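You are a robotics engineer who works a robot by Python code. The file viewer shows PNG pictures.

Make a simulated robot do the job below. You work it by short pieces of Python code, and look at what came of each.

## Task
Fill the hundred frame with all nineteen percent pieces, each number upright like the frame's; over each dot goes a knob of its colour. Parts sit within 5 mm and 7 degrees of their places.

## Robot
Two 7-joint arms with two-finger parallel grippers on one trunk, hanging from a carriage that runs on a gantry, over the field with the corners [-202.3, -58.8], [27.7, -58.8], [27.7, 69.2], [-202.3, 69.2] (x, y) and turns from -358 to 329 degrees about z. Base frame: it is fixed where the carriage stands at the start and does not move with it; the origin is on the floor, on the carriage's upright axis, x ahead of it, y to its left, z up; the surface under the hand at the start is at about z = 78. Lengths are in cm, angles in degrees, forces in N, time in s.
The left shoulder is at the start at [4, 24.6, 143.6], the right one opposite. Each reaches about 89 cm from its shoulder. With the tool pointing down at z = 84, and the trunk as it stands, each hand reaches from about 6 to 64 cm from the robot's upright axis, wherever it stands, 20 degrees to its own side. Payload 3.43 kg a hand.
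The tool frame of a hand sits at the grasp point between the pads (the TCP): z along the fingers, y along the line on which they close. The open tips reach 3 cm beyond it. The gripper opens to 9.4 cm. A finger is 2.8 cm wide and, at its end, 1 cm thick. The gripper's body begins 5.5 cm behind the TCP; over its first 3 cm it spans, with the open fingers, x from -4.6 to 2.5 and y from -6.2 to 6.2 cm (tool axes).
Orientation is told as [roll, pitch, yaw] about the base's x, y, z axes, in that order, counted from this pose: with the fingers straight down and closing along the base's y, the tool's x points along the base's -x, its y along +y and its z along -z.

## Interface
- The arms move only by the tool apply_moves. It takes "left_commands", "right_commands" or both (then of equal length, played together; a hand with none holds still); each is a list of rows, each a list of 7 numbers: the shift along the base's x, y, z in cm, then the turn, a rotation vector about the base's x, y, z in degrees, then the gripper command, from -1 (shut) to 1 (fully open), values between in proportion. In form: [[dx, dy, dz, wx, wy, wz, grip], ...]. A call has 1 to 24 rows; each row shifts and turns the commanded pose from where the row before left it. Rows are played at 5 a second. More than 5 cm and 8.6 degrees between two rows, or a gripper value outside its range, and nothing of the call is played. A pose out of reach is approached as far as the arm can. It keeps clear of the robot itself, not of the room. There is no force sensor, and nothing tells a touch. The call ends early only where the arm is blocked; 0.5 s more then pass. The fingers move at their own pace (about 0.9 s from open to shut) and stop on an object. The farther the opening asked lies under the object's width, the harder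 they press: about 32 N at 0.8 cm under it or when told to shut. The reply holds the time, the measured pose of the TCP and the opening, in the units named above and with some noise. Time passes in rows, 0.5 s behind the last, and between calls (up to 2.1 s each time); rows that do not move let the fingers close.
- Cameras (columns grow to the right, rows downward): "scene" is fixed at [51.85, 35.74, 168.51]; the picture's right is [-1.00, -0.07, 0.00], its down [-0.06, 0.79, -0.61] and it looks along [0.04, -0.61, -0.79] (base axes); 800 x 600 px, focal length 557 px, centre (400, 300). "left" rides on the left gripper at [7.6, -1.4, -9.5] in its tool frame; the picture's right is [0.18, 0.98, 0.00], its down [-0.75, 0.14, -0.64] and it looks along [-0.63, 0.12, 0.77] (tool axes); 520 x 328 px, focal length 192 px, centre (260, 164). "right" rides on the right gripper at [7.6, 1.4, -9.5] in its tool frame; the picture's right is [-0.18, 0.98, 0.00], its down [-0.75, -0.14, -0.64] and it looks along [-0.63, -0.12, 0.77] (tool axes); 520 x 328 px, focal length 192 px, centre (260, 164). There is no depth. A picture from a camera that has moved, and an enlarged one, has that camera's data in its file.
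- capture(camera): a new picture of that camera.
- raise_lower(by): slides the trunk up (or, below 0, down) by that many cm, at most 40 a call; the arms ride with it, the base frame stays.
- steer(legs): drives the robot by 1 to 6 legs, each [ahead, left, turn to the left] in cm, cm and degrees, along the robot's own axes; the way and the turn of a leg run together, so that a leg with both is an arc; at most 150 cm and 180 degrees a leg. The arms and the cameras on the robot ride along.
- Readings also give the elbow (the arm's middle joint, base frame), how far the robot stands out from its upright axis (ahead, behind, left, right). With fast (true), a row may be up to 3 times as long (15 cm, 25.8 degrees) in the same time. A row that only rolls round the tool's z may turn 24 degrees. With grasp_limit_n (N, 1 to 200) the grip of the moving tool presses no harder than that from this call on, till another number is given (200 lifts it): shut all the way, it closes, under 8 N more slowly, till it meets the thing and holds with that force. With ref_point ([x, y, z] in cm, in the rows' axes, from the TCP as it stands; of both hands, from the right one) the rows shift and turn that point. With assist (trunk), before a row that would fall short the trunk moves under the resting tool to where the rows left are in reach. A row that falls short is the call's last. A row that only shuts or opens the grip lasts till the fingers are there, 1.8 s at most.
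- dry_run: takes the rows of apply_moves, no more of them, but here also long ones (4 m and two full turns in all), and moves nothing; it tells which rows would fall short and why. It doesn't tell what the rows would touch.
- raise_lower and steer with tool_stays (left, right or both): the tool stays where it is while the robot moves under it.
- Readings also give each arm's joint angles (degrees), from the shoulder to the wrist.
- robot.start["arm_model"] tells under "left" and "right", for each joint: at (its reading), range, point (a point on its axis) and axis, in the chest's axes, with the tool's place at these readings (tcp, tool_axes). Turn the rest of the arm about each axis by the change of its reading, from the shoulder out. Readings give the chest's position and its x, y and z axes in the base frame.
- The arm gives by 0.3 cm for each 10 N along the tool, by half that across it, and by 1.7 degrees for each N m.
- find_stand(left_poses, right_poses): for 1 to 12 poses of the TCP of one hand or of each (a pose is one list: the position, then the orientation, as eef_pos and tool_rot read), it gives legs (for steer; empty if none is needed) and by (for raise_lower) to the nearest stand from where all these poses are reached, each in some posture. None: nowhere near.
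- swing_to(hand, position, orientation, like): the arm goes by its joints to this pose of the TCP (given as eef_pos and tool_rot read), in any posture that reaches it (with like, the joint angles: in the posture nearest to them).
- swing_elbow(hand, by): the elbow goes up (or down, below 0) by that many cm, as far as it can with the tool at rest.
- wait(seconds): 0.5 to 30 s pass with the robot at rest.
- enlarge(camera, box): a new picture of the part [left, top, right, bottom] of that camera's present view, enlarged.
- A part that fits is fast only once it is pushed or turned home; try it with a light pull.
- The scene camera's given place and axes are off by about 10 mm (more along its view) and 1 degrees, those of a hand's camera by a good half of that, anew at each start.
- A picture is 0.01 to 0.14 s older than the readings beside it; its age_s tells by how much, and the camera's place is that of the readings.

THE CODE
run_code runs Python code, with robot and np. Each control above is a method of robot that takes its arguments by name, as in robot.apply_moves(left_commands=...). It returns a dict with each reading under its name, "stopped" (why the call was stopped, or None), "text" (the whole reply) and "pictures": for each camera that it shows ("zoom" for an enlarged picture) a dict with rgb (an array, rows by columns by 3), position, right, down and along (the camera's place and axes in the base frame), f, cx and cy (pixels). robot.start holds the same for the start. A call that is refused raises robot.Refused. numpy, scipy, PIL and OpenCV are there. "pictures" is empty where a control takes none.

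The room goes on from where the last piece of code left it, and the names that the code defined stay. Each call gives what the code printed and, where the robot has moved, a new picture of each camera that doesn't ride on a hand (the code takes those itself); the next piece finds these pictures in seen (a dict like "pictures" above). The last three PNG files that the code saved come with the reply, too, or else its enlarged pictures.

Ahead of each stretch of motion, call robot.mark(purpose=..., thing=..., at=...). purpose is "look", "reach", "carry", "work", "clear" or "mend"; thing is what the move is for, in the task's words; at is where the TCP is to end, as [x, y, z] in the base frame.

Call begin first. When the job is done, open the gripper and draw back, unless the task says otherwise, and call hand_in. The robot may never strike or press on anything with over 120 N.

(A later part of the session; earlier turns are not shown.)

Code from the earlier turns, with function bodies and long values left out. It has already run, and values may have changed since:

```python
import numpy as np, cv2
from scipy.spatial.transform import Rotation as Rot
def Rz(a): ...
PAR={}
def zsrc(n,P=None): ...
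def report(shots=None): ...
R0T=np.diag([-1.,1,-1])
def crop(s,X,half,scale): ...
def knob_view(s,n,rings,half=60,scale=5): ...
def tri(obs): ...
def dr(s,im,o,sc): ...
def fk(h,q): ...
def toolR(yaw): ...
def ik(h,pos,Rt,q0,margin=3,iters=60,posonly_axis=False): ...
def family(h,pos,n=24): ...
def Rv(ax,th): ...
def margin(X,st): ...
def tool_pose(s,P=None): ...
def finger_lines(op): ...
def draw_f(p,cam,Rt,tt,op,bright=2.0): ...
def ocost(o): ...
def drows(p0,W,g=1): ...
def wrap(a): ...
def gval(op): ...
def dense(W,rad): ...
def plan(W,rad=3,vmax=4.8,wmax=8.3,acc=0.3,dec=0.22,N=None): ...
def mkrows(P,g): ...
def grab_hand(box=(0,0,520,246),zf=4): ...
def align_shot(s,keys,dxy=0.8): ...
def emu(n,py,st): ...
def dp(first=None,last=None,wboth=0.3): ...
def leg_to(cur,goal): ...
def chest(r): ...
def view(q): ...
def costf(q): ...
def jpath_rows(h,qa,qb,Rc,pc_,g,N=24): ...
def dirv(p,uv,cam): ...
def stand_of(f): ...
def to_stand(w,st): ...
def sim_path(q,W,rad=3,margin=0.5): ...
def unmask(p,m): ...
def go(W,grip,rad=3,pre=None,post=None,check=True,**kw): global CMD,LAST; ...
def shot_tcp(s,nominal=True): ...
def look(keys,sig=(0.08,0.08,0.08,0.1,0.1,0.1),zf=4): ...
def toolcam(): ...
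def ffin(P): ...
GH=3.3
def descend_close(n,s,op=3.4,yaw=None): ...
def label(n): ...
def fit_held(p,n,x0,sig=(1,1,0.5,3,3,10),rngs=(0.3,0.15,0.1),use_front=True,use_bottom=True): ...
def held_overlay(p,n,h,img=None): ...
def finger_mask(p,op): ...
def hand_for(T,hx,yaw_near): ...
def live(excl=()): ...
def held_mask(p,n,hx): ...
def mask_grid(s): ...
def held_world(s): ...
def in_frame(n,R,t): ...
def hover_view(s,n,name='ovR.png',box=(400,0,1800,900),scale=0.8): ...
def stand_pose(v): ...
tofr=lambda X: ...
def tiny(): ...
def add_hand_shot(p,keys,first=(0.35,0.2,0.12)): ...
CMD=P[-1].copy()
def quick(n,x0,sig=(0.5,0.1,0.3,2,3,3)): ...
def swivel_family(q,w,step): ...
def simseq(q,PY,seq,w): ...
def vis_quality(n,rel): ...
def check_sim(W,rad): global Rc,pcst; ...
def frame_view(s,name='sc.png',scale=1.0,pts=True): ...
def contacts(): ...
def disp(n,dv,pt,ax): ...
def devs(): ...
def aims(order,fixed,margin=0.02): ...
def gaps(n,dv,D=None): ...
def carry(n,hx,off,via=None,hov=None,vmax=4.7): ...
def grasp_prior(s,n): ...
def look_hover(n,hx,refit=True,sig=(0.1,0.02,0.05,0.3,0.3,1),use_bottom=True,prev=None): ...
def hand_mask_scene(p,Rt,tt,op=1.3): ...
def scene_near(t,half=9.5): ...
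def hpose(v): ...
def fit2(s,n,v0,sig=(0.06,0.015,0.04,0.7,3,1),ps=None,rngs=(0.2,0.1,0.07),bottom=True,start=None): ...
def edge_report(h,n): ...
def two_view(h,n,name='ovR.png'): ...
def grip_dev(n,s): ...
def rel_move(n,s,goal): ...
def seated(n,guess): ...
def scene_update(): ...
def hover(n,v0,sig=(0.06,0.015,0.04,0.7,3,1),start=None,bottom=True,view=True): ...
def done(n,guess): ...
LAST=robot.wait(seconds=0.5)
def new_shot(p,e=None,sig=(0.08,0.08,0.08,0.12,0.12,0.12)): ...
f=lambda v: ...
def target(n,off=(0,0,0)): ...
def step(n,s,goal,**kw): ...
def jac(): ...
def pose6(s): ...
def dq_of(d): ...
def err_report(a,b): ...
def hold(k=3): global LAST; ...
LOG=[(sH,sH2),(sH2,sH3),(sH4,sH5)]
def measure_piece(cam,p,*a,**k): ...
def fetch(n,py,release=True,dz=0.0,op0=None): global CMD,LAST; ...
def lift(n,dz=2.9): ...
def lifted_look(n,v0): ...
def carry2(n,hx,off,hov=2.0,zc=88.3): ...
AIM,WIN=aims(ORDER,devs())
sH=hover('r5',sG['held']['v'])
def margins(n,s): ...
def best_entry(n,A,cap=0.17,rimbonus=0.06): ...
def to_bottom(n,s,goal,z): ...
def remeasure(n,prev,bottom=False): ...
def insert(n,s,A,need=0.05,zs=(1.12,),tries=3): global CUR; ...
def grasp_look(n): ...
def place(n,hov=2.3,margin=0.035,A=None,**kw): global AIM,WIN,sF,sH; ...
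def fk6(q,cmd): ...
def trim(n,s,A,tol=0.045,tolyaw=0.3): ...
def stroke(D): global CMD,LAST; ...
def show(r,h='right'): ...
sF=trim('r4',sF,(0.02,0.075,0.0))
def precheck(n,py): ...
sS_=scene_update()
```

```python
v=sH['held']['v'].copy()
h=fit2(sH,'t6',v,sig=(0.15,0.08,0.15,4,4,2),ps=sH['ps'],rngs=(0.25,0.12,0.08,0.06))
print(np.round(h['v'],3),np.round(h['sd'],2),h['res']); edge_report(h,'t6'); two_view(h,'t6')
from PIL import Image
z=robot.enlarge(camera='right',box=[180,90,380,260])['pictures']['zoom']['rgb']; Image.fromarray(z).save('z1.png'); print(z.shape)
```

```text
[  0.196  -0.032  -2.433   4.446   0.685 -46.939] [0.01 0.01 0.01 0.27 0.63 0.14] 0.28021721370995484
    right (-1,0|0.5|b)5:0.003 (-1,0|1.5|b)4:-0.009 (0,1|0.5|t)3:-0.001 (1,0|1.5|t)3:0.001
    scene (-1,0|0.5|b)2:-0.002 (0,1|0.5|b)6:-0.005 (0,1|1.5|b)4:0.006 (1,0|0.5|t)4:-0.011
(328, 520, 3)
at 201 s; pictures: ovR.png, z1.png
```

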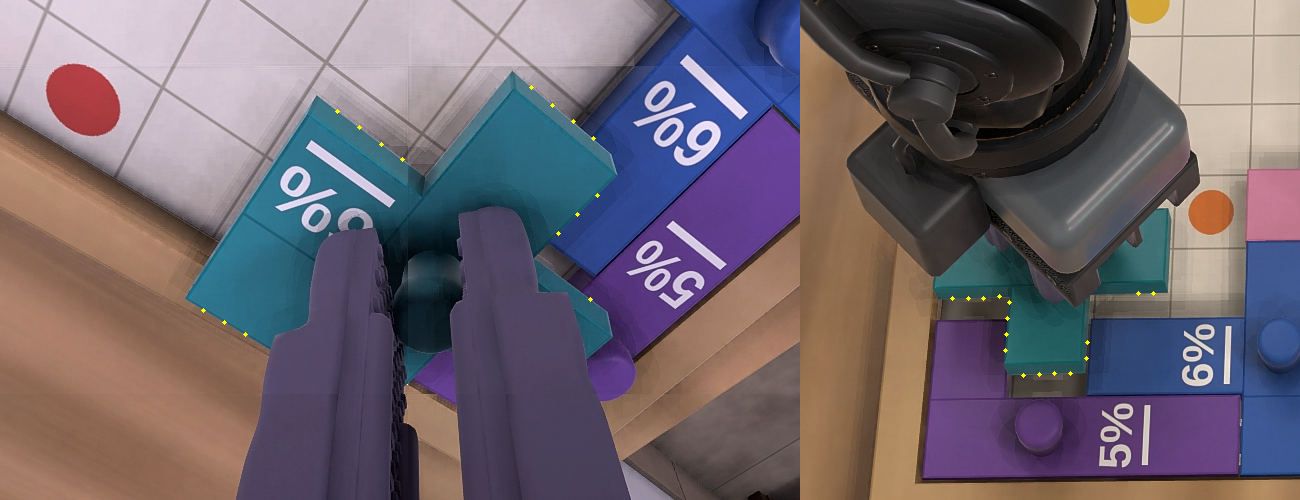

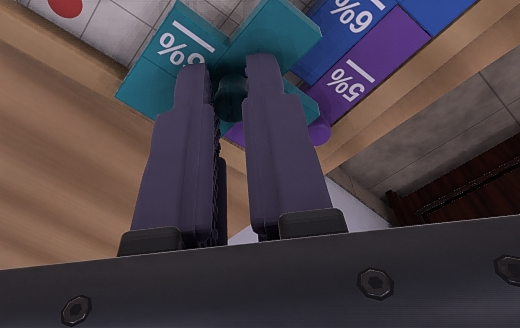

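```python
sH=hover('t6',h['v'],sig=(0.05,0.03,0.05,2,1.5,1))
h=sH['held']; print(np.round(h['R'],3),np.round(h['t'],2),np.round(h['x'],3))
TL=np.zeros(3)   # wrist tilt, rotvec (deg) in the hand's yaw frame
def tilt_rows(P,g,tl0,tl1,fr):
    rows=[]; Rp=Rz(P[0][3])@Rot.from_rotvec(np.radians(tl0)).as_matrix()
    for k in range(1,len(P)):
        Rk=Rz(P[k][3])@Rot.from_rotvec(np.radians(tl0+(tl1-tl0)*fr[k-1])).as_matrix()
        w=np.degrees(Rot.from_matrix(Rk@Rp.T).as_rotvec()); Rp=Rk
        rows.append([float(v) for v in np.r_[P[k][:3]-P[k-1][:3],w,g[k-1]]])
    return rows
zp=h['R'][:,2]; ax=np.cross(zp,[0,0,1]); w=ax/np.linalg.norm(ax)*np.degrees(np.arcsin(np.linalg.norm(ax)))
print('w',w, 'tool',tool_pose(sH))
print(rel_move('t6',sH,(0.03,-0.05,1.45,0)), best_entry('t6',AIM['t6']))
```

```text
2 right [ 0.17 -0.1   0.04 -0.05 -0.08 -0.03] grid:52/0.1 p5:16/0.1 b6:38/0.2 k5:17/0.2
op 1.28 cmd-true [ 0.049  0.178 -0.115  0.066] sd [0.007 0.005 0.005 0.036 0.055 0.014] held [  0.196  -0.031  -2.434   4.432   0.684 -46.939] [0.01 0.01 0.01 0.25 0.56 0.13] 0.23 [15, 16]
grip dev [-0.031 -0.178  2.289 -0.052  2.367  3.553] bottom z 2.02..2.66 bottom dev [-0.158 -0.093 -0.052] gaps [ 0.232 -0.101  0.228  9.   ] ['rim', 'b6', 'p5', '']
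[[ 0.682  0.731  0.012]
 [-0.728  0.681 -0.077]
 [-0.065  0.044  0.997]] [ 0.18  0.06 -3.58] [  0.183   0.057  -3.58    4.432   0.684 -46.939]
w [-4.43231507 -0.68383664  0.        ] tool (array([[-0.62146763, -0.78343463,  0.00285898],
       [-0.78343979,  0.62146215, -0.0026242 ],
       [ 0.00027914, -0.00387069, -0.99999247]]), array([63.61538077,  6.37976926, 86.28645789]))
[ 0.05056989  0.13262367 -0.83855682  0.0522526 ] (array([ 0.02763555, -0.03447829, -0.        ]), array([0.082811, 0.17    ]))
at 201 s; pictures: ovR.png
```

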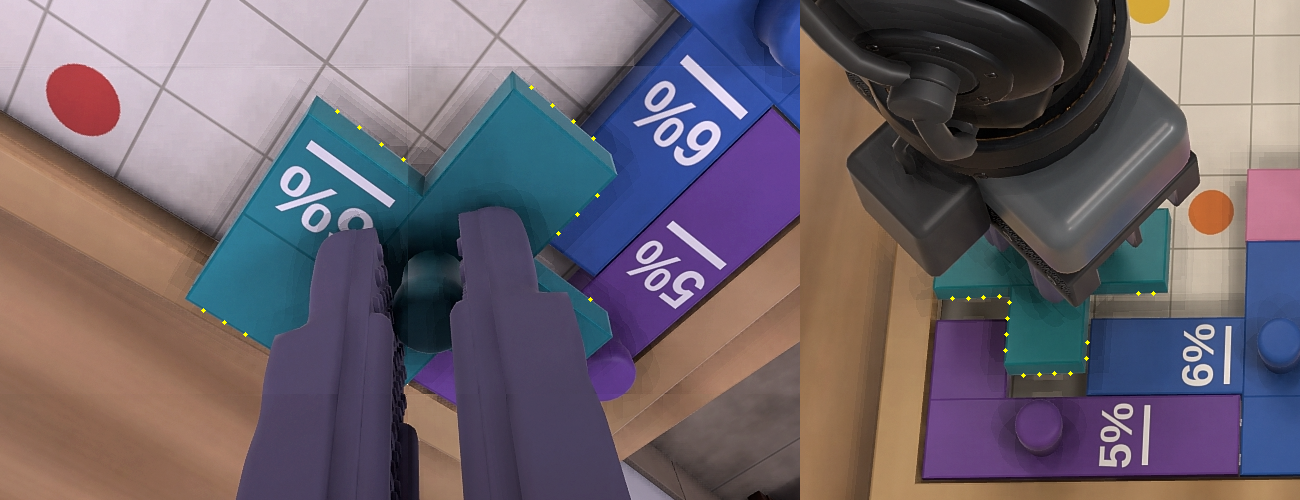

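```python
def tilt_step(n,s,goal,N=4,gain=1.0):
    global CMD,LAST,TL
    h=s['held']; Rt,tt=tool_pose(s); Ru=Rt@R0T
    zp=Ru@h['R'][:,2]; ax=np.cross(zp,[0,0,1]); w=gain*ax/np.linalg.norm(ax)*np.arcsin(np.linalg.norm(ax))
    Rw=Rot.from_rotvec(w).as_matrix(); g=Ru@h['v'][:3]
    d=np.array(rel_move(n,s,goal)); d[:3]+=g-Rw@g
    u=np.linspace(0,1,N+1); u=u*u*(3-2*u)
    P=[CMD+d*t for t in u]
    Rn=Rz(-CMD[3])@Rw@Rz(CMD[3])@Rot.from_rotvec(np.radians(TL)).as_matrix(); tl1=np.degrees(Rot.from_matrix(Rn).as_rotvec())
    rows=tilt_rows(P,[-1.]*N,TL,tl1,u[1:]); print(np.round(rows,3))
    LAST=robot.apply_moves(right_commands=rows)
    if LAST['stopped']: raise RuntimeError(LAST['text'])
    CMD=P[-1].copy(); TL=tl1; show(LAST)
E,m=best_entry('t6',AIM['t6'])
tilt_step('t6',sH,(E[0],E[1],1.5,0))
sH=hover('t6',sH['held']['v'],sig=(0.03,0.03,0.03,1.5,1.0,0.5))
```

```text
[[-0.017  0.037 -0.125 -0.323 -0.583  0.008 -1.   ]
 [-0.038  0.081 -0.275 -0.711 -1.284  0.018 -1.   ]
 [-0.038  0.081 -0.275 -0.71  -1.284  0.018 -1.   ]
 [-0.017  0.037 -0.125 -0.323 -0.584  0.008 -1.   ]]
t 202.2  pos [63.51, 6.51, 85.69] op 1.28 q [47, 24, -89, 84, -69, -40, 126] el [70, -19, 122]
3 right [-0.03 -0.09  0.02 -0.07 -0.05 -0.06] grid:47/0.1 p5:13/0.0 b6:39/0.3 k5:17/0.2
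op 1.28 cmd-true [ 0.1    0.271 -0.166  0.167] sd [0.006 0.005 0.005 0.036 0.053 0.014] held [  0.192  -0.032  -2.425   4.479   0.791 -46.948] [0.01 0.01 0.01 0.34 0.66 0.17] 0.28 [11, 7]
grip dev [-0.041 -0.12   1.558 -0.208  0.125  0.281] bottom z 1.63..1.67 bottom dev [-0.051 -0.115 -0.208] gaps [0.122 0.01  0.245 9.   ] ['rim', 'b6', 'b6', '']
at 202 s; pictures: scene, ovR.png
```

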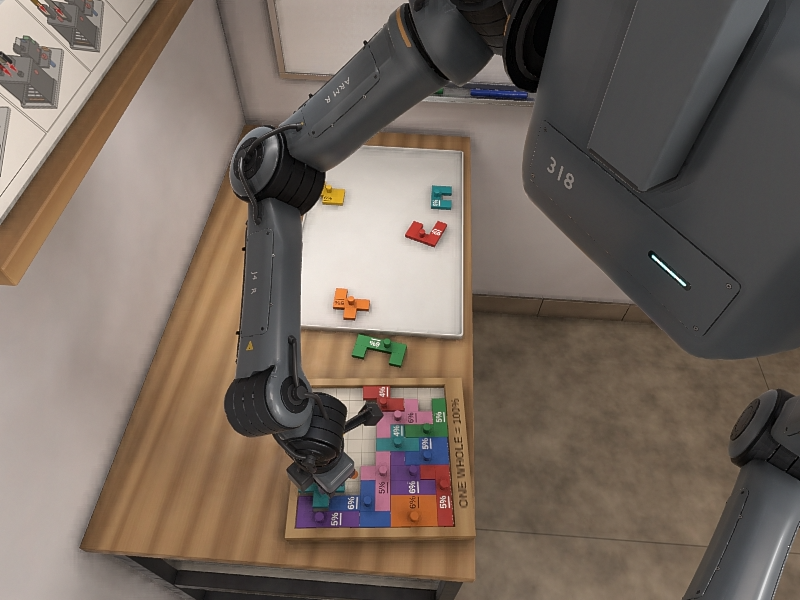

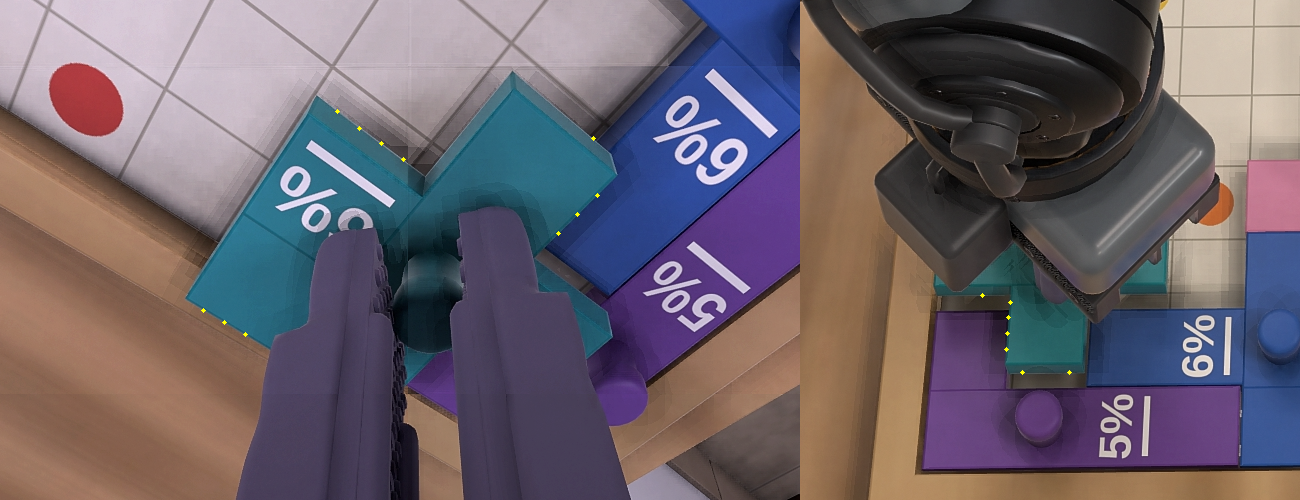

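```python
sF=insert('t6',sH,AIM['t6'],zs=(1.03,),need=0.04); two_view(sF['held'],'t6')
```

```text
entry [ 0.028 -0.034 -0.   ] [0.083 0.17 ]
3 rows; cmd [63.62  6.88 84.87 51.9 ]
t 203.0  pos [63.51, 6.65, 85.05] op 1.28 q [47, 23, -89, 83, -68, -40, 125] el [69, -19, 121]
4 right [-0.02  0.01  0.08 -0.09 -0.05 -0.  ] grid:46/0.1 p5:13/0.1 b6:39/0.3 k5:16/0.2
op 1.28 cmd-true [ 0.184  0.095 -0.116  0.308] sd [0.005 0.004 0.005 0.034 0.05  0.013] held [  0.194  -0.033  -2.428   4.5     0.613 -46.965] [0.02 0.01 0.02 0.22 0.74 0.2 ] 0.15 [6, 4]
grip dev [-0.03   0.143  1.006 -0.152  0.234  0.187] bottom z 1.07..1.12 bottom dev [-0.037  0.152 -0.152] gaps [ 0.109  0.023 -0.019  9.   ] ['rim', 'b6', 'p5', '']
   step [ 0.072  0.087 -0.5    0.208] err [-0.084  0.176 -0.049 -0.027  0.003 -0.14 ]
   margins -0.019 0.109
2 rows; cmd [63.7   6.7  84.87 52.05]
t 203.5  pos [63.71, 6.55, 85.05] op 1.28 q [47, 23, -89, 83, -68, -40, 125] el [70, -19, 121]
5 right [ 0.14  0.01 -0.11 -0.05 -0.02 -0.06] grid:46/0.1 p5:13/0.1 b6:39/0.3 k5:16/0.1
op 1.28 cmd-true [ 0.092  0.137 -0.08  -0.009] sd [0.005 0.004 0.005 0.034 0.05  0.013] held [  0.194  -0.034  -2.432   4.511   0.452 -46.989] [0.02 0.01 0.02 0.22 0.74 0.2 ] 0.13 [6, 4]
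grip dev [ 0.125 -0.09   0.969  0.299  0.366  0.048] bottom z 1.04..1.09 bottom dev [ 0.123 -0.077  0.299] gaps [-0.067  0.16   0.213  9.   ] ['rim', 'b6', 'p5', '']
   step [ 0.08  -0.18   0.003  0.152] err [ 0.092 -0.042 -0.037  0.031 -0.047  0.316]
   margins 0.003 -0.067
2 rows; cmd [63.61  6.74 84.91 51.76]
t 204.2  pos [63.53, 6.57, 84.95] op 1.28 q [47, 23, -89, 83, -68, -40, 125] el [69, -19, 121]
6 right [ 0.06 -0.02 -0.06  0.04 -0.    0.01] grid:47/0.1 p5:12/0.0 b6:39/0.3 k5:17/0.1
op 1.28 cmd-true [ 0.164  0.17  -0.016  0.096] sd [0.005 0.004 0.005 0.034 0.05  0.013] held [  0.191  -0.03   -2.424   4.557   0.698 -46.852] [0.02 0.01 0.02 0.22 0.74 0.2 ] 0.2 [6, 4]
grip dev [-0.053 -0.076  0.951  0.024  0.208  0.303] bottom z 1.01..1.07 bottom dev [-0.064 -0.069  0.024] gaps [ 0.138 -0.01   0.205  9.   ] ['rim', 'b6', 'p5', '']
   step [-0.099  0.035  0.04  -0.299] err [-0.072 -0.034 -0.064 -0.038  0.065 -0.103]
   margins -0.01 0.138
2 rows; cmd [63.69  6.78 84.98 51.73]
t 205.0  pos [63.75, 6.44, 85.22] op 1.28 q [47, 23, -89, 83, -68, -40, 125] el [70, -19, 121]
7 right [ 0.11 -0.1  -0.16 -0.07 -0.04 -0.08] grid:47/0.1 p5:13/0.1 b6:39/0.3 k5:16/0.1
op 1.28 cmd-true [ 0.078  0.204 -0.127  0.166] sd [0.005 0.004 0.005 0.034 0.05  0.013] held [  0.194  -0.034  -2.433   4.546   0.269 -46.984] [0.02 0.01 0.02 0.22 0.74 0.2 ] 0.13 [6, 4]
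grip dev [ 0.129 -0.081  1.117 -0.187  0.549 -0.036] bottom z 1.18..1.24 bottom dev [ 0.13  -0.062 -0.187] gaps [-0.059  0.191  0.192  9.   ] ['rim', 'b6', 'b6', '']
   step [ 0.088  0.042  0.063 -0.024] err [ 0.086 -0.034  0.111  0.035 -0.034 -0.072]
   margins -0.03 -0.059
Traceback (most recent call last):
  File "code112", line 1, in <module>
    sF=insert('t6',sH,AIM['t6'],zs=(1.03,),need=0.04); two_view(sF['held'],'t6')
RuntimeError: not lined up
at 205 s; pictures: scene, 1658_zoom.png, 1659_zoom.png, 1660_zoom.png
```

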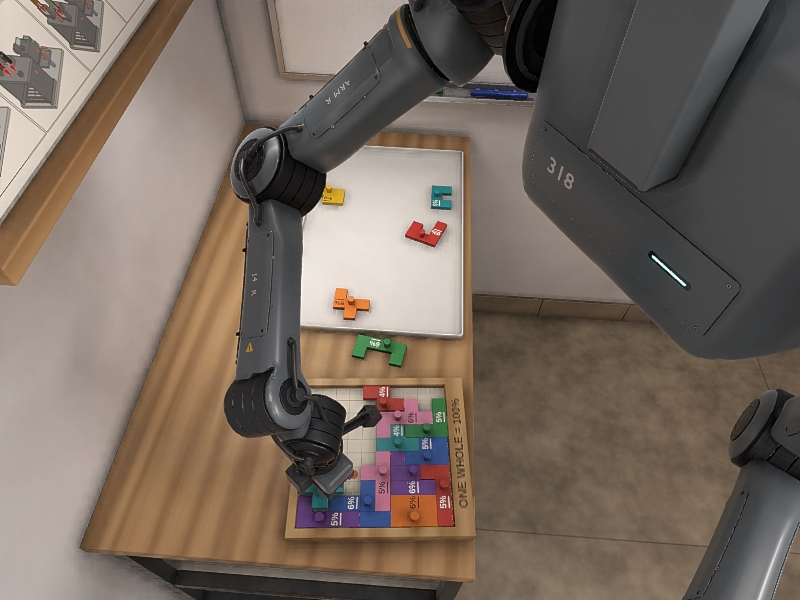

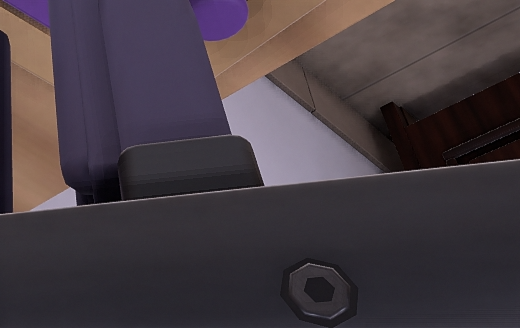

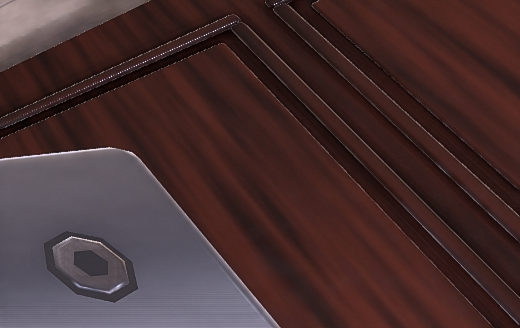

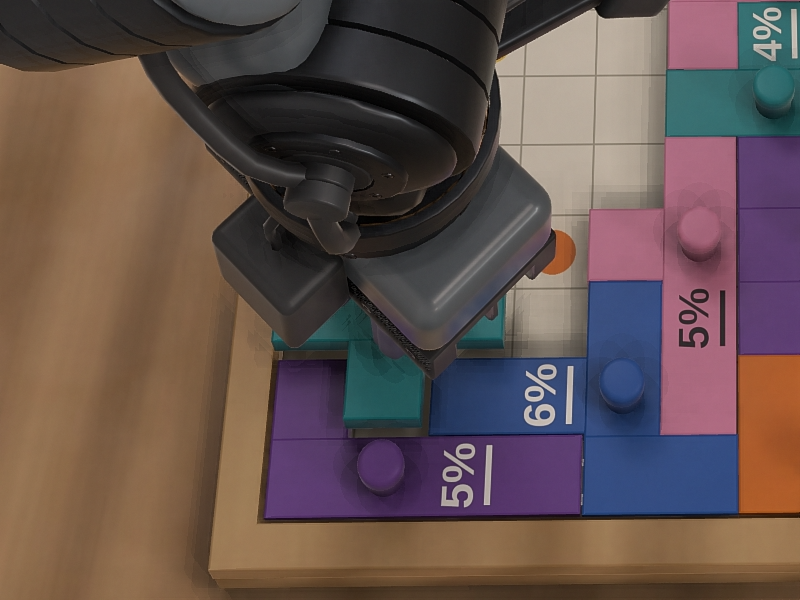

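```python
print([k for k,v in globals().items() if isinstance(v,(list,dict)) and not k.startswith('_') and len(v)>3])
import dis
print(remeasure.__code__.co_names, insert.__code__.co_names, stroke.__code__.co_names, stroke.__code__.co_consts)
tiny()
```

```text
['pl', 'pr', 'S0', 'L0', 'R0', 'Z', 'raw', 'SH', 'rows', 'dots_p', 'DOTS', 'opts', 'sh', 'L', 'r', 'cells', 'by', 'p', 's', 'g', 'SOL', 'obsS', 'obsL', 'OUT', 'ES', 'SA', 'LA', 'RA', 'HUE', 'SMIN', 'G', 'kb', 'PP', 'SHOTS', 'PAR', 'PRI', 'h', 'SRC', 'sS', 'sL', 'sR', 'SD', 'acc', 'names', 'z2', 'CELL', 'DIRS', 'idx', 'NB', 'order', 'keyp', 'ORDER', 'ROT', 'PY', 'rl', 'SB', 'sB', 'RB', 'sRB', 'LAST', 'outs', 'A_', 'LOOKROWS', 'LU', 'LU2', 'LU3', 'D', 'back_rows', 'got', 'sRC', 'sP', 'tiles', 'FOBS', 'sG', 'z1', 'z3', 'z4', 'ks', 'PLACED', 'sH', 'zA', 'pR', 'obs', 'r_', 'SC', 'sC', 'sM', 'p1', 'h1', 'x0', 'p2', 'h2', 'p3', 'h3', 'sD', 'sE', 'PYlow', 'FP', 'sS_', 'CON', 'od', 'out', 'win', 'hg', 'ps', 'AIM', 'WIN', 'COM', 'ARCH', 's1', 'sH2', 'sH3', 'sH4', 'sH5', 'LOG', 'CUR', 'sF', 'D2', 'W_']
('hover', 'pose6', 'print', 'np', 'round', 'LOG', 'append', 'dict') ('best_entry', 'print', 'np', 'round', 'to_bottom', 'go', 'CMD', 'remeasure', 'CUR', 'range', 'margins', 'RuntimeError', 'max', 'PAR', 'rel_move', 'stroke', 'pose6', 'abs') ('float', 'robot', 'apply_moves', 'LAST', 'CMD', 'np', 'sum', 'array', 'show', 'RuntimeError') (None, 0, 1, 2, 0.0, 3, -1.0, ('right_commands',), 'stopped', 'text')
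at 205 s; pictures: tiny.png
```

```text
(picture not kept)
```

```python
print(len(LOG), LOG[-1])
```

```text
31 ({'cmd': array([63.60533363,  6.73546648, 84.91331965, 51.75596257]), 'q': array([ 46.6,  23.2, -89. ,  83.2, -68. , -40.5, 125.2]), 'e': array([-0.16434614, -0.17045538,  0.01562879, -2.09474919, -3.68932124, -0.11965253])}, {'cmd': array([63.69372111,  6.77791828, 84.97660679, 51.73215735]), 'q': array([ 46.8,  23.3, -88.8,  83.4, -68.2, -40.4, 125.3]), 'e': array([-0.0784404 , -0.2042294 ,  0.1266772 , -2.05932949, -3.72369912, -0.1915538 ])})
at 205 s; pictures: none, as the robot has not moved
```

```python
np.set_printoptions(suppress=True,linewidth=200)
X=[];Y=[]
for i,(a,b) in enumerate(LOG):
    d=b['cmd']-a['cmd']; e=b['e']-a['e']; X.append(d); Y.append(e)
    print(i,np.round(a['cmd'][[0,1,3]],0),'d',np.round(d,3),'err',np.round(e,3),'e',np.round(b['e'][[0,1,2,5]],3))
```

```text
Traceback (most recent call last):
  File "code115", line 4, in <module>
    d=b['cmd']-a['cmd']; e=b['e']-a['e']; X.append(d); Y.append(e)
                           ~~~~~~^~~~~~~
TypeError: unsupported operand type(s) for -: 'tuple' and 'tuple'
at 205 s; pictures: none, as the robot has not moved
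```

```python
X=[];Y=[]
for i,(a,b) in enumerate(LOG):
    try:
        d=np.array(b['cmd'])-np.array(a['cmd']); e=np.array(b['e'])-np.array(a['e']); X.append(d); Y.append(e)
        print(i,np.round(np.array(a['cmd'])[[0,1,3]],0),'d',np.round(d,3),'err',np.round(e,3),'e',np.round(np.array(b['e'])[[0,1,2,5]],3))
    except Exception as ex: print(i,ex)
```

```text
0 ufunc 'subtract' did not contain a loop with signature matching types (dtype('<U21'), dtype('<U21')) -> None
1 ufunc 'subtract' did not contain a loop with signature matching types (dtype('<U21'), dtype('<U21')) -> None
2 ufunc 'subtract' did not contain a loop with signature matching types (dtype('<U21'), dtype('<U21')) -> None
3 ufunc 'subtract' did not contain a loop with signature matching types (dtype('<U21'), dtype('<U21')) -> None
4 ufunc 'subtract' did not contain a loop with signature matching types (dtype('<U21'), dtype('<U21')) -> None
5 ufunc 'subtract' did not contain a loop with signature matching types (dtype('<U21'), dtype('<U21')) -> None
6 ufunc 'subtract' did not contain a loop with signature matching types (dtype('<U21'), dtype('<U21')) -> None
7 ufunc 'subtract' did not contain a loop with signature matching types (dtype('<U21'), dtype('<U21')) -> None
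8 [ 45.   5. 170.] d [ 0.033  0.276 -2.047 -0.103] err [-0.011 -0.006 -0.105  0.026  0.021  0.021] e [-0.158 -0.162  0.119  0.126]
9 [ 45.   5. 170.] d [ 0.098  0.09  -1.031 -0.008] err [-0.013  0.002  0.09  -0.007 -0.053 -0.009] e [-0.171 -0.16   0.21   0.117]
10 [ 48.   0. 158.] d [ 0.119 -0.145 -1.262 -0.321] err [ 0.06  -0.175  0.021  0.022 -0.014 -0.246] e [-0.079 -0.096  0.19   0.024]
11 [ 48.   0. 157.] d [ 0.025  0.306 -1.142  0.201] err [ 0.044 -0.104 -0.017  0.038  0.094 -0.175] e [-0.035 -0.2    0.174 -0.151]
12 [ 48.   1. 158.] d [-0.036  0.096  0.     0.163] err [ 0.034 -0.054 -0.002 -0.06   0.052  0.381] e [-0.001 -0.254  0.172  0.23 ]
13 [ 53.  -1. 172.] d [ 0.241 -0.042 -1.117  0.137] err [ 0.188 -0.005 -0.071  0.021 -0.004 -0.158] e [-0.054 -0.035  0.023 -0.243]
14 [ 53.  -2. 172.] d [-0.317  0.129 -1.079  0.06 ] err [ 0.003 -0.041  0.115  0.055  0.043  0.388] e [-0.051 -0.076  0.138  0.145]
15 [ 48.  -4. 150.] d [-0.068 -0.106 -0.598  0.202] err [-0.039 -0.054  0.046  0.05   0.018  0.316] e [ 0.017 -0.045 -0.059  0.24 ]
16 [ 48.  -4. 150.] d [ 0.045  0.05  -0.46  -0.329] err [-0.03  -0.027  0.095 -0.032  0.017 -0.179] e [-0.014 -0.072  0.037  0.061]
17 [ 48.  -4. 150.] d [ 0.032  0.169 -1.164  0.154] err [-0.054  0.058  0.119 -0.018 -0.007 -0.187] e [-0.067 -0.014  0.156 -0.125]
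18 [53. -6. 95.] d [ 0.014  0.113 -1.171  0.175] err [-0.078 -0.002  0.045  0.046  0.037  0.311] e [-0.115 -0.207  0.195  0.102]
19 [53. -6. 95.] d [ 0.     0.    -0.665  0.   ] err [ 0.098  0.056 -0.02  -0.024  0.006 -0.008] e [-0.017 -0.151  0.175  0.095]
20 [53. -6. 95.] d [-0.114  0.075 -0.525 -0.332] err [ 0.047 -0.114  0.012  0.002 -0.019 -0.235] e [ 0.031 -0.265  0.187 -0.14 ]
21 [53. -6. 95.] d [-0.067  0.113  0.     0.262] err [-0.041  0.082 -0.005 -0.021 -0.04   0.207] e [-0.01  -0.183  0.181  0.067]
22 [ 56.  -8. 178.] d [ 0.206  0.136 -1.125  0.145] err [-0.001 -0.009  0.009 -0.02  -0.005  0.312] e [-0.185 -0.226  0.086  0.11 ]
23 [ 56.  -8. 178.] d [-0.064  0.002 -1.144 -0.295] err [ 0.218  0.007  0.08   0.043  0.007 -0.16 ] e [ 0.033 -0.219  0.166 -0.051]
24 [ 56.  -8. 178.] d [-0.22   0.005 -0.063  0.168] err [-0.108  0.042  0.058  0.013 -0.05  -0.141] e [-0.075 -0.177  0.223 -0.192]
25 [ 55.  -8. 178.] d [ 0.08  -0.092 -0.058  0.081] err [ 0.002  0.077  0.04  -0.006  0.028 -0.088] e [-0.073 -0.1    0.263 -0.28 ]
26 [ 56.  -8. 178.] d [ 0.018 -0.08  -0.038  0.111] err [ 0.011  0.021 -0.01   0.06   0.01   0.437] e [-0.061 -0.079  0.253  0.157]
27 [64.  7. 52.] d [ 0.072  0.087 -0.5    0.208] err [-0.084  0.176 -0.049 -0.027  0.003 -0.14 ] e [-0.184 -0.095  0.116 -0.332]
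28 [64.  7. 52.] d [ 0.08  -0.18   0.003  0.152] err [ 0.092 -0.042 -0.037  0.031 -0.047  0.316] e [-0.092 -0.137  0.08  -0.016]
29 [64.  7. 52.] d [-0.099  0.035  0.04  -0.299] err [-0.072 -0.034 -0.064 -0.038  0.065 -0.103] e [-0.164 -0.17   0.016 -0.12 ]
30 [64.  7. 52.] d [ 0.088  0.042  0.063 -0.024] err [ 0.086 -0.034  0.111  0.035 -0.034 -0.072] e [-0.078 -0.204  0.127 -0.192]
at 205 s; pictures: none, as the robot has not moved
```

```python
print(LOG[0],LOG[7])
X=np.array(X);Y=np.array(Y); Dl=X[:,:3]+Y[:,:3]; Dw=X[:,3]+Y[:,5]
print(np.round(np.c_[Dl,Dw],3))
qs=np.arange(0.06,0.4,0.001)
res=[]
for th in np.arange(0,180,1.0):
    u=Dl[:,0]*np.cos(np.radians(th))+Dl[:,1]*np.sin(np.radians(th))
    sc=np.cos(2*np.pi*u[None]/qs[:,None]).mean(1); k=sc.argmax(); res.append((sc[k],th,qs[k]))
print(np.round(sorted(res,reverse=True)[:12],3))
sc=np.cos(2*np.pi*Dl[None,:,2]/qs[:,None]).mean(1); k=np.argsort(-sc)[:8]; print('z',np.round(sc[k],2),qs[k])
qw=np.arange(0.3,0.7,0.002); sc=np.cos(2*np.pi*Dw[None]/qw[:,None]).mean(1); k=np.argsort(-sc)[:4]; print('yaw',np.round(sc[k],2),qw[k])
print({k:v for k,v in LAST.items() if k not in('pictures','text')})
```

```text
{'position': array([ 51.85,  35.74, 168.51]), 'right': array([-0.9974, -0.0714,  0.    ]), 'down': array([-0.0566,  0.7901, -0.6103]), 'along': array([ 0.0436, -0.6088, -0.7922]), 'f': 2785.6, 'cx': 340.0, 'cy': -555.0, 'age_s': 0.054, 'rgb': array([[[196, 182, 168],
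        [195, 182, 166],
        [194, 182, 166],
        ...,
        [ 93,  79,  65],
        [ 92,  79,  65],
        [ 92,  80,  66]],

       [[196, 182, 168],
        [195, 182, 167],
        [194, 181, 165],
        ...,
        [ 94,  80,  66],
        [ 94,  81,  66],
        [ 92,  80,  65]],

       [[194, 181, 166],
        [194, 181, 166],
        [194, 180, 165],
        ...,
        [ 93,  79,  65],
        [ 93,  80,  66],
        [ 93,  81,  66]],

       ...,

       [[151, 118,  86],
        [150, 117,  84],
        [151, 119,  85],
        ...,
        [ 82,  72,  59],
        [ 82,  71,  58],
        [ 82,  71,  58]],

       [[151, 120,  87],
        [150, 118,  85],
        [151, 119,  85],
        ...,
        [ 86,  75,  62],
        [ 84,  73,  61],
        [ 85,  74,  61]],

       [[150, 119,  87],
        [151, 119,  86],
        [151, 118,  84],
        ...,
        [ 90,  78,  66],
        [ 90,  79,  67],
        [ 88,  77,  65]]], shape=(600, 800, 3), dtype=uint8), 'cam': 'scene', 'mask': array([[0, 0, 0, ..., 0, 0, 0],
       [0, 0, 0, ..., 0, 0, 0],
       [0, 0, 0, ..., 0, 0, 0],
       ...,
       [0, 0, 0, ..., 0, 0, 0],
       [0, 0, 0, ..., 0, 0, 0],
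       [0, 0, 0, ..., 0, 0, 0]], shape=(600, 800), dtype=uint8), 'f32': array([[[196., 182., 168.],
        [195., 182., 166.],
        [194., 182., 166.],
        ...,
        [ 93.,  79.,  65.],
        [ 92.,  79.,  65.],
        [ 92.,  80.,  66.]],

       [[196., 182., 168.],
        [195., 182., 167.],
        [194., 181., 165.],
        ...,
        [ 94.,  80.,  66.],
        [ 94.,  81.,  66.],
        [ 92.,  80.,  65.]],

       [[194., 181., 166.],
        [194., 181., 166.],
        [194., 180., 165.],
        ...,
        [ 93.,  79.,  65.],
        [ 93.,  80.,  66.],
        [ 93.,  81.,  66.]],

       ...,

       [[151., 118.,  86.],
        [150., 117.,  84.],
        [151., 119.,  85.],
        ...,
        [ 82.,  72.,  59.],
        [ 82.,  71.,  58.],
        [ 82.,  71.,  58.]],

       [[151., 120.,  87.],
        [150., 118.,  85.],
        [151., 119.,  85.],
        ...,
        [ 86.,  75.,  62.],
        [ 84.,  73.,  61.],
        [ 85.,  74.,  61.]],

       [[150., 119.,  87.],
        [151., 119.,  86.],
        [151., 118.,  84.],
        ...,
        [ 90.,  78.,  66.],
        [ 90.,  79.,  67.],
        [ 88.,  77.,  65.]]], shape=(600, 800, 3), dtype=float32)})], 'res': np.float64(0.16637401078456357), 'R': array([[-0.7034086 ,  0.71077221, -0.00438139],
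       [-0.71074952, -0.70342163, -0.00575631],
       [-0.00717339, -0.00093496,  0.99997383]]), 't': array([ 0.15105891, -0.00992952, -3.36972393]), 'cam': (array([[ 0.17622746,  0.75785589,  0.62817062],
       [ 0.98434945, -0.1355295 , -0.11264068],
       [-0.00022975,  0.63818979, -0.76987904]]), array([-7.4019826 ,  0.92118936,  9.07196599]))}, 'ps': {'position': array([ 51.85,  35.74, 168.51]), 'right': array([-0.9974, -0.0714,  0.    ]), 'down': array([-0.0566,  0.7901, -0.6103]), 'along': array([ 0.0436, -0.6088, -0.7922]), 'f': 2785.6, 'cx': 340.0, 'cy': -555.0, 'age_s': 0.054, 'rgb': array([[[196, 182, 168],
        [195, 182, 166],
        [194, 182, 166],
        ...,
        [ 93,  79,  65],
        [ 92,  79,  65],
        [ 92,  80,  66]],

       [[196, 182, 168],
        [195, 182, 167],
        [194, 181, 165],
        ...,
        [ 94,  80,  66],
        [ 94,  81,  66],
        [ 92,  80,  65]],

       [[194, 181, 166],
        [194, 181, 166],
        [194, 180, 165],
        ...,
        [ 93,  79,  65],
        [ 93,  80,  66],
        [ 93,  81,  66]],

       ...,

       [[151, 118,  86],
        [150, 117,  84],
        [151, 119,  85],
        ...,
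        [ 82,  72,  59],
        [ 82,  71,  58],
        [ 82,  71,  58]],

       [[151, 120,  87],
        [150, 118,  85],
        [151, 119,  85],
        ...,
        [ 86,  75,  62],
        [ 84,  73,  61],
        [ 85,  74,  61]],

       [[150, 119,  87],
        [151, 119,  86],
        [151, 118,  84],
        ...,
        [ 90,  78,  66],
        [ 90,  79,  67],
        [ 88,  77,  65]]], shape=(600, 800, 3), dtype=uint8), 'cam': 'scene', 'mask': array([[0, 0, 0, ..., 0, 0, 0],
       [0, 0, 0, ..., 0, 0, 0],
       [0, 0, 0, ..., 0, 0, 0],
       ...,
       [0, 0, 0, ..., 0, 0, 0],
       [0, 0, 0, ..., 0, 0, 0],
       [0, 0, 0, ..., 0, 0, 0]], shape=(600, 800), dtype=uint8), 'f32': array([[[196., 182., 168.],
        [195., 182., 166.],
        [194., 182., 166.],
        ...,
        [ 93.,  79.,  65.],
        [ 92.,  79.,  65.],
        [ 92.,  80.,  66.]],

       [[196., 182., 168.],
        [195., 182., 167.],
        [194., 181., 165.],
        ...,
        [ 94.,  80.,  66.],
        [ 94.,  81.,  66.],
        [ 92.,  80.,  65.]],

       [[194., 181., 166.],
        [194., 181., 166.],
        [194., 180., 165.],
        ...,
        [ 93.,  79.,  65.],
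        [ 93.,  80.,  66.],
        [ 93.,  81.,  66.]],

       ...,

       [[151., 118.,  86.],
        [150., 117.,  84.],
        [151., 119.,  85.],
        ...,
        [ 82.,  72.,  59.],
        [ 82.,  71.,  58.],
        [ 82.,  71.,  58.]],

       [[151., 120.,  87.],
        [150., 118.,  85.],
        [151., 119.,  85.],
        ...,
        [ 86.,  75.,  62.],
        [ 84.,  73.,  61.],
        [ 85.,  74.,  61.]],

       [[150., 119.,  87.],
        [151., 119.,  86.],
        [151., 118.,  84.],
        ...,
        [ 90.,  78.,  66.],
        [ 90.,  79.,  67.],
        [ 88.,  77.,  65.]]], shape=(600, 800, 3), dtype=float32)}, 'ct': array([-0.08083171,  0.08107434, -0.14115739,  0.03042623]), 'bdev': array([ 0.05722116,  0.06677785, -0.4064347 ]), 'bz': (np.float64(0.09856293722289422), np.float64(0.1164760434342611))})
[[ 0.022  0.27  -2.152 -0.082]
 [ 0.085  0.092 -0.94  -0.017]
 [ 0.179 -0.32  -1.241 -0.567]
 [ 0.069  0.202 -1.159  0.026]
 [-0.003  0.042 -0.002  0.543]
 [ 0.428 -0.047 -1.187 -0.021]
 [-0.314  0.088 -0.964  0.448]
 [-0.107 -0.16  -0.551  0.518]
 [ 0.015  0.024 -0.364 -0.508]
 [-0.022  0.227 -1.046 -0.032]
 [-0.064  0.112 -1.126  0.487]
 [ 0.098  0.056 -0.686 -0.008]
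 [-0.067 -0.039 -0.513 -0.567]
 [-0.108  0.196 -0.005  0.469]
 [ 0.205  0.127 -1.116  0.457]
 [ 0.154  0.009 -1.064 -0.456]
 [-0.328  0.047 -0.006  0.027]
 [ 0.082 -0.014 -0.019 -0.007]
 [ 0.03  -0.059 -0.049  0.548]
 [-0.012  0.264 -0.549  0.068]
 [ 0.172 -0.222 -0.034  0.468]
 [-0.171  0.001 -0.024 -0.402]
 [ 0.174  0.009  0.174 -0.096]]
[[  0.474 164.      0.082]
 [  0.473 165.      0.082]
 [  0.46  163.      0.082]
 [  0.458 166.      0.082]
 [  0.432 162.      0.082]
 [  0.43  167.      0.082]
 [  0.427 122.      0.072]
 [  0.419 121.      0.072]
 [  0.417 123.      0.072]
 [  0.409   2.      0.083]
 [  0.405   1.      0.084]
 [  0.404   3.      0.083]]
z [0.46 0.45 0.45 0.44 0.43 0.43 0.41 0.41] [0.18  0.181 0.179 0.182 0.178 0.183 0.177 0.184]
yaw [0.82 0.82 0.82 0.82] [0.504 0.506 0.502 0.508]
{'stopped': None, 'clock': 205.0, 'left_eef_pos': [28.48, 39.05, 92.17], 'left_tool_rot': [0.1, 0.1, 63.7], 'left_opening': 9.39, 'left_joint angles': [-23.7, -8.2, 20.5, 119.3, 11.9, -94.5, -3.9], 'left_elbow': [9.59, 8.73, 111.92], 'right_eef_pos': [63.75, 6.44, 85.22], 'right_tool_rot': [-4.2, -0.8, 51.5], 'right_opening': 1.28, 'right_joint angles': [46.8, 23.3, -88.8, 83.4, -68.2, -40.4, 125.3], 'right_elbow': [69.53, -18.87, 121.31], "right joints allow a turn about the tool's z of": [230.0, -330.0], 'trunk travel left (down, up)': [-58.9, 19.2], 'robot x, y, heading': [26.74, -5.22, 33.6], 'stands out': [47.0, 14.1, 42.0, 42.1], 'chest position': [26.92, -5.15, 143.54], 'chest axes': [[0.8309, 0.5564, 0.0], [-0.5564, 0.8309, 0.0], [0.0, 0.0, 1.0]]}
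at 205 s; pictures: none, as the robot has not moved
```

```python
def nudge(d,w=(0,0,0)):
    """one row: shift d (x,y,z,yaw) and a small extra tilt w (base axes, deg)"""
    global CMD,LAST,TL
    d=np.array(d,float); Rw=Rot.from_rotvec(np.radians(w)).as_matrix()
    Rn=Rz(-CMD[3])@Rw@Rz(CMD[3])@Rot.from_rotvec(np.radians(TL)).as_matrix(); tl1=np.degrees(Rot.from_matrix(Rn).as_rotvec())
    rows=tilt_rows([CMD,CMD+d],[-1.],TL,tl1,[1.0])
    LAST=robot.apply_moves(right_commands=rows)
    if LAST['stopped']: raise RuntimeError(LAST['text'])
    CMD=CMD+d; TL=tl1; show(LAST)
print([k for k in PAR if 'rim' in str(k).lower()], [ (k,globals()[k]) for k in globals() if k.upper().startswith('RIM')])
nudge((0.02,-0.02,-0.09,0.0),(0,1.0,0))
CUR=remeasure('t6',CUR); print(margins('t6',CUR)); two_view(CUR['held'],'t6')
```

```text
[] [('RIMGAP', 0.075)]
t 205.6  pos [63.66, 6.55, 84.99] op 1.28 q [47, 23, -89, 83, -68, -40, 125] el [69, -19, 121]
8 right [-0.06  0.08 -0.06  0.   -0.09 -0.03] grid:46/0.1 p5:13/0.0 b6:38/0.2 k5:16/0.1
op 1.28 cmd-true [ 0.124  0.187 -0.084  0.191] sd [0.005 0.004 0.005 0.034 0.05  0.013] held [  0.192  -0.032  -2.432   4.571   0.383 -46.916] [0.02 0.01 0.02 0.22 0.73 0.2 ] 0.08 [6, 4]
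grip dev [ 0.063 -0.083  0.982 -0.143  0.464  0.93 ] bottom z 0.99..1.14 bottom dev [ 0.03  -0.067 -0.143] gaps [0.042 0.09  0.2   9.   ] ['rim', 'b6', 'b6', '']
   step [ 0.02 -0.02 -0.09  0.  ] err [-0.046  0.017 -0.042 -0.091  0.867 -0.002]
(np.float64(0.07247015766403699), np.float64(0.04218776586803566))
at 206 s; pictures: scene, ovR.png
```

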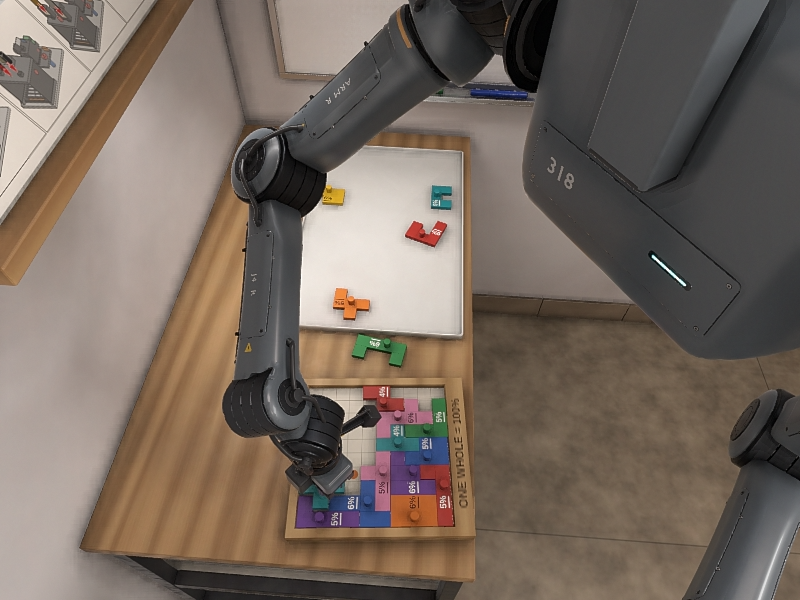

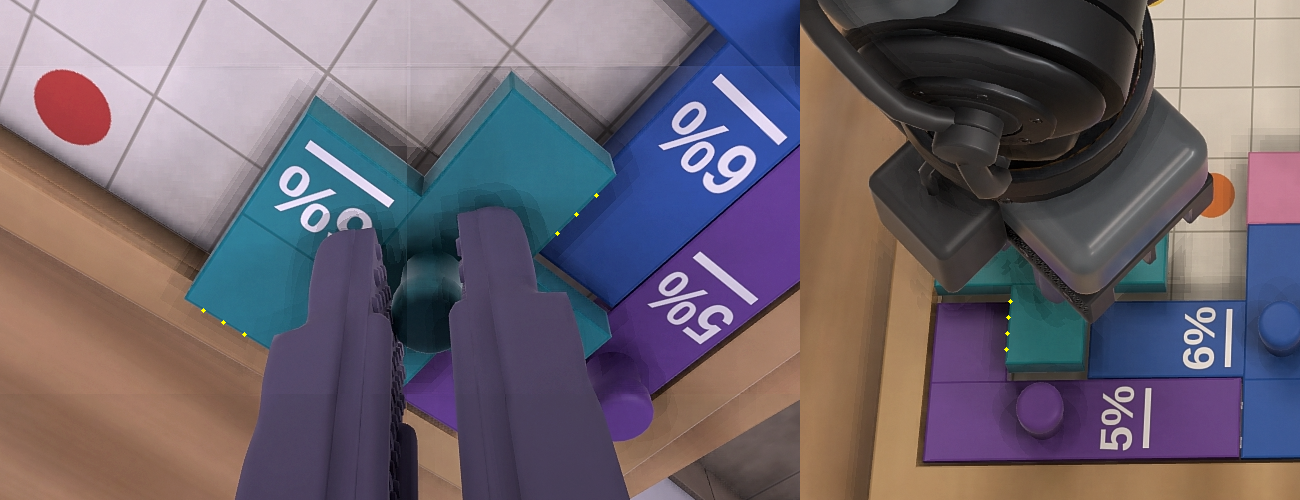

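```python
d=rel_move('t6',CUR,(0.05,0.09,0.03,-0.143)); print(d)
stroke([np.array([0,0,-0.45,0]),np.array([d[0],d[1],d[2]+0.45,0])])
CUR=remeasure('t6',CUR); sF=CUR; two_view(CUR['held'],'t6')
```

```text
[-0.02751674  0.1717444  -0.95217203  0.0004853 ]
t 206.3  pos [63.69, 6.72, 84.11] op 1.28 q [46, 22, -89, 81, -66, -39, 123] el [69, -19, 121]
9 right [-0.02 -0.05 -0.1  -0.11  0.02  0.01] grid:46/0.1 p5:12/0.6 b6:38/0.5 k5:16/0.2
op 1.28 cmd-true [ 0.107  0.131 -0.036  0.144] sd [0.004 0.003 0.005 0.032 0.048 0.013] held [  0.197  -0.04   -2.432   4.2    -0.427 -46.741] [0.02 0.01 0.02 0.22 0.74 0.2 ] 0.2 [6, 4]
grip dev [ 0.076  0.138 -0.019  0.1    0.694  0.213] bottom z 0.02..0.12 bottom dev [0.068 0.163 0.1  ] gaps [ 0.     0.118 -0.024  9.   ] ['rim', 'b6', 'p5', '']
   step [-0.028  0.172 -0.952  0.   ] err [ 0.017  0.056 -0.048 -0.117  0.099  0.051]
at 206 s; pictures: scene, ovR.png
```

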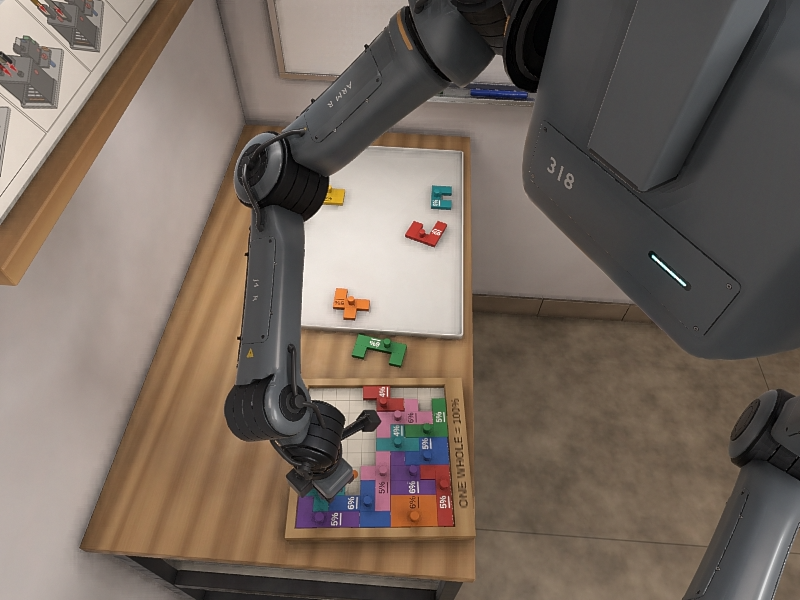

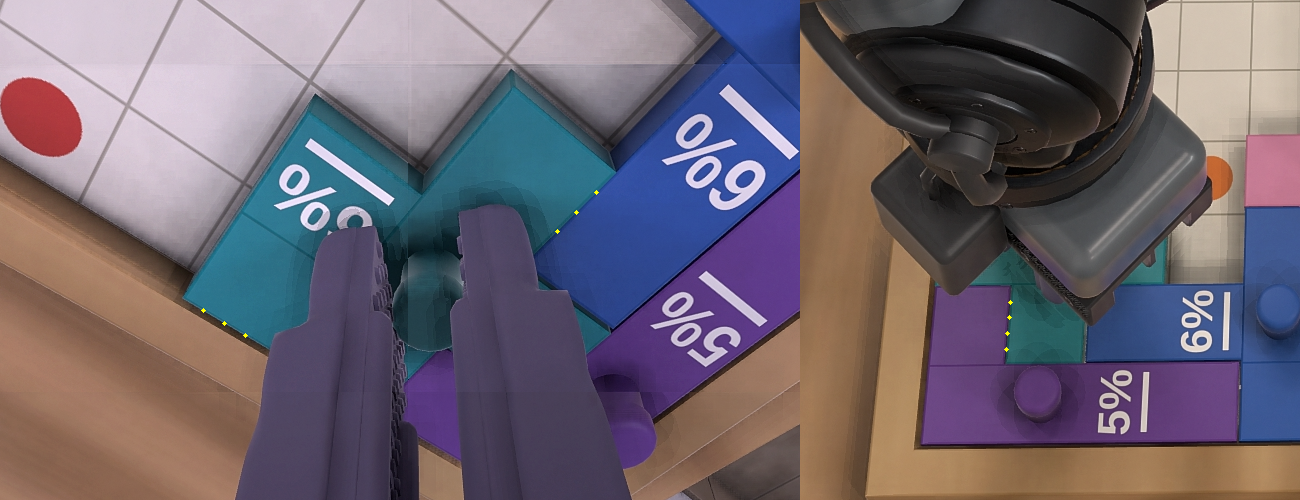

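```python
LG=[(np.array(a['cmd']),np.array(b['cmd']),np.array(a['e']),np.array(b['e'])) for a,b in LOG[8:]]
C0=np.array([l[0] for l in LG]);C1=np.array([l[1] for l in LG]);DT=np.array([l[1][:3]+l[3][:3]-l[0][:3]-l[2][:3] for l in LG])
def scan(u0,u1,dt,qs):
    out=[]
    for q in qs:
        ph=np.arange(0,1,0.02)[:,None]
        r=dt[None]-q*(np.floor(u1[None]/q-ph)-np.floor(u0[None]/q-ph)); s=np.sqrt((r**2).mean(1)); k=s.argmin(); out.append((s[k],q,ph[k,0]*q))
    return sorted(out)[:3], np.sqrt(((dt-(u1-u0))**2).mean())
qs=[0.05,0.08,0.1,0.12,0.125,0.15,0.16,0.175,0.18,0.19,0.195,0.2,0.21,0.22,0.25,0.3]
for th in (0,90,33.8,123.8,45,135):
    e=np.array([np.cos(np.radians(th)),np.sin(np.radians(th)),0])
    b,raw=scan(C0[:,:3]@e,C1[:,:3]@e,DT@e,qs); print(th,np.round(raw,3),np.round(b,3).tolist())
b,raw=scan(C0[:,2],C1[:,2],DT[:,2],qs); print('z',np.round(raw,3),np.round(b,3).tolist())
DW=np.array([l[1][3]+l[3][5]-l[0][3]-l[2][5] for l in LG])
b,raw=scan(C0[:,3],C1[:,3],DW,np.arange(0.4,0.6,0.0002)); print('yaw',np.round(raw,3),np.round(b,4).tolist())
print(robot.start['arm_model']['right']['range'])
tiny()
```

```text
0 0.079 [[0.066, 0.175, 0.144], [0.067, 0.2, 0.028], [0.067, 0.18, 0.108]]
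90 0.07 [[0.068, 0.16, 0.125], [0.069, 0.08, 0.066], [0.069, 0.12, 0.106]]
33.8 0.065 [[0.058, 0.125, 0.103], [0.059, 0.1, 0.028], [0.06, 0.05, 0.01]]
123.8 0.083 [[0.068, 0.12, 0.082], [0.072, 0.1, 0.008], [0.074, 0.195, 0.14]]
45 0.062 [[0.055, 0.18, 0.065], [0.058, 0.05, 0.009], [0.06, 0.08, 0.008]]
135 0.085 [[0.079, 0.05, 0.02], [0.081, 0.1, 0.066], [0.081, 0.18, 0.122]]
z 0.064 [[0.058, 0.05, 0.014], [0.062, 0.1, 0.076], [0.066, 0.08, 0.016]]
yaw 0.224 [[0.1014, 0.492, 0.2657], [0.1014, 0.4918, 0.3344], [0.1049, 0.4598, 0.0]]
[[-66.0, 170.0], [-23.0, 147.0], [-147.0, 147.0], [2.0, 144.0], [-84.0, 84.0], [-115.0, 115.0], [-172.0, 172.0]]
at 206 s; pictures: tiny.png
```

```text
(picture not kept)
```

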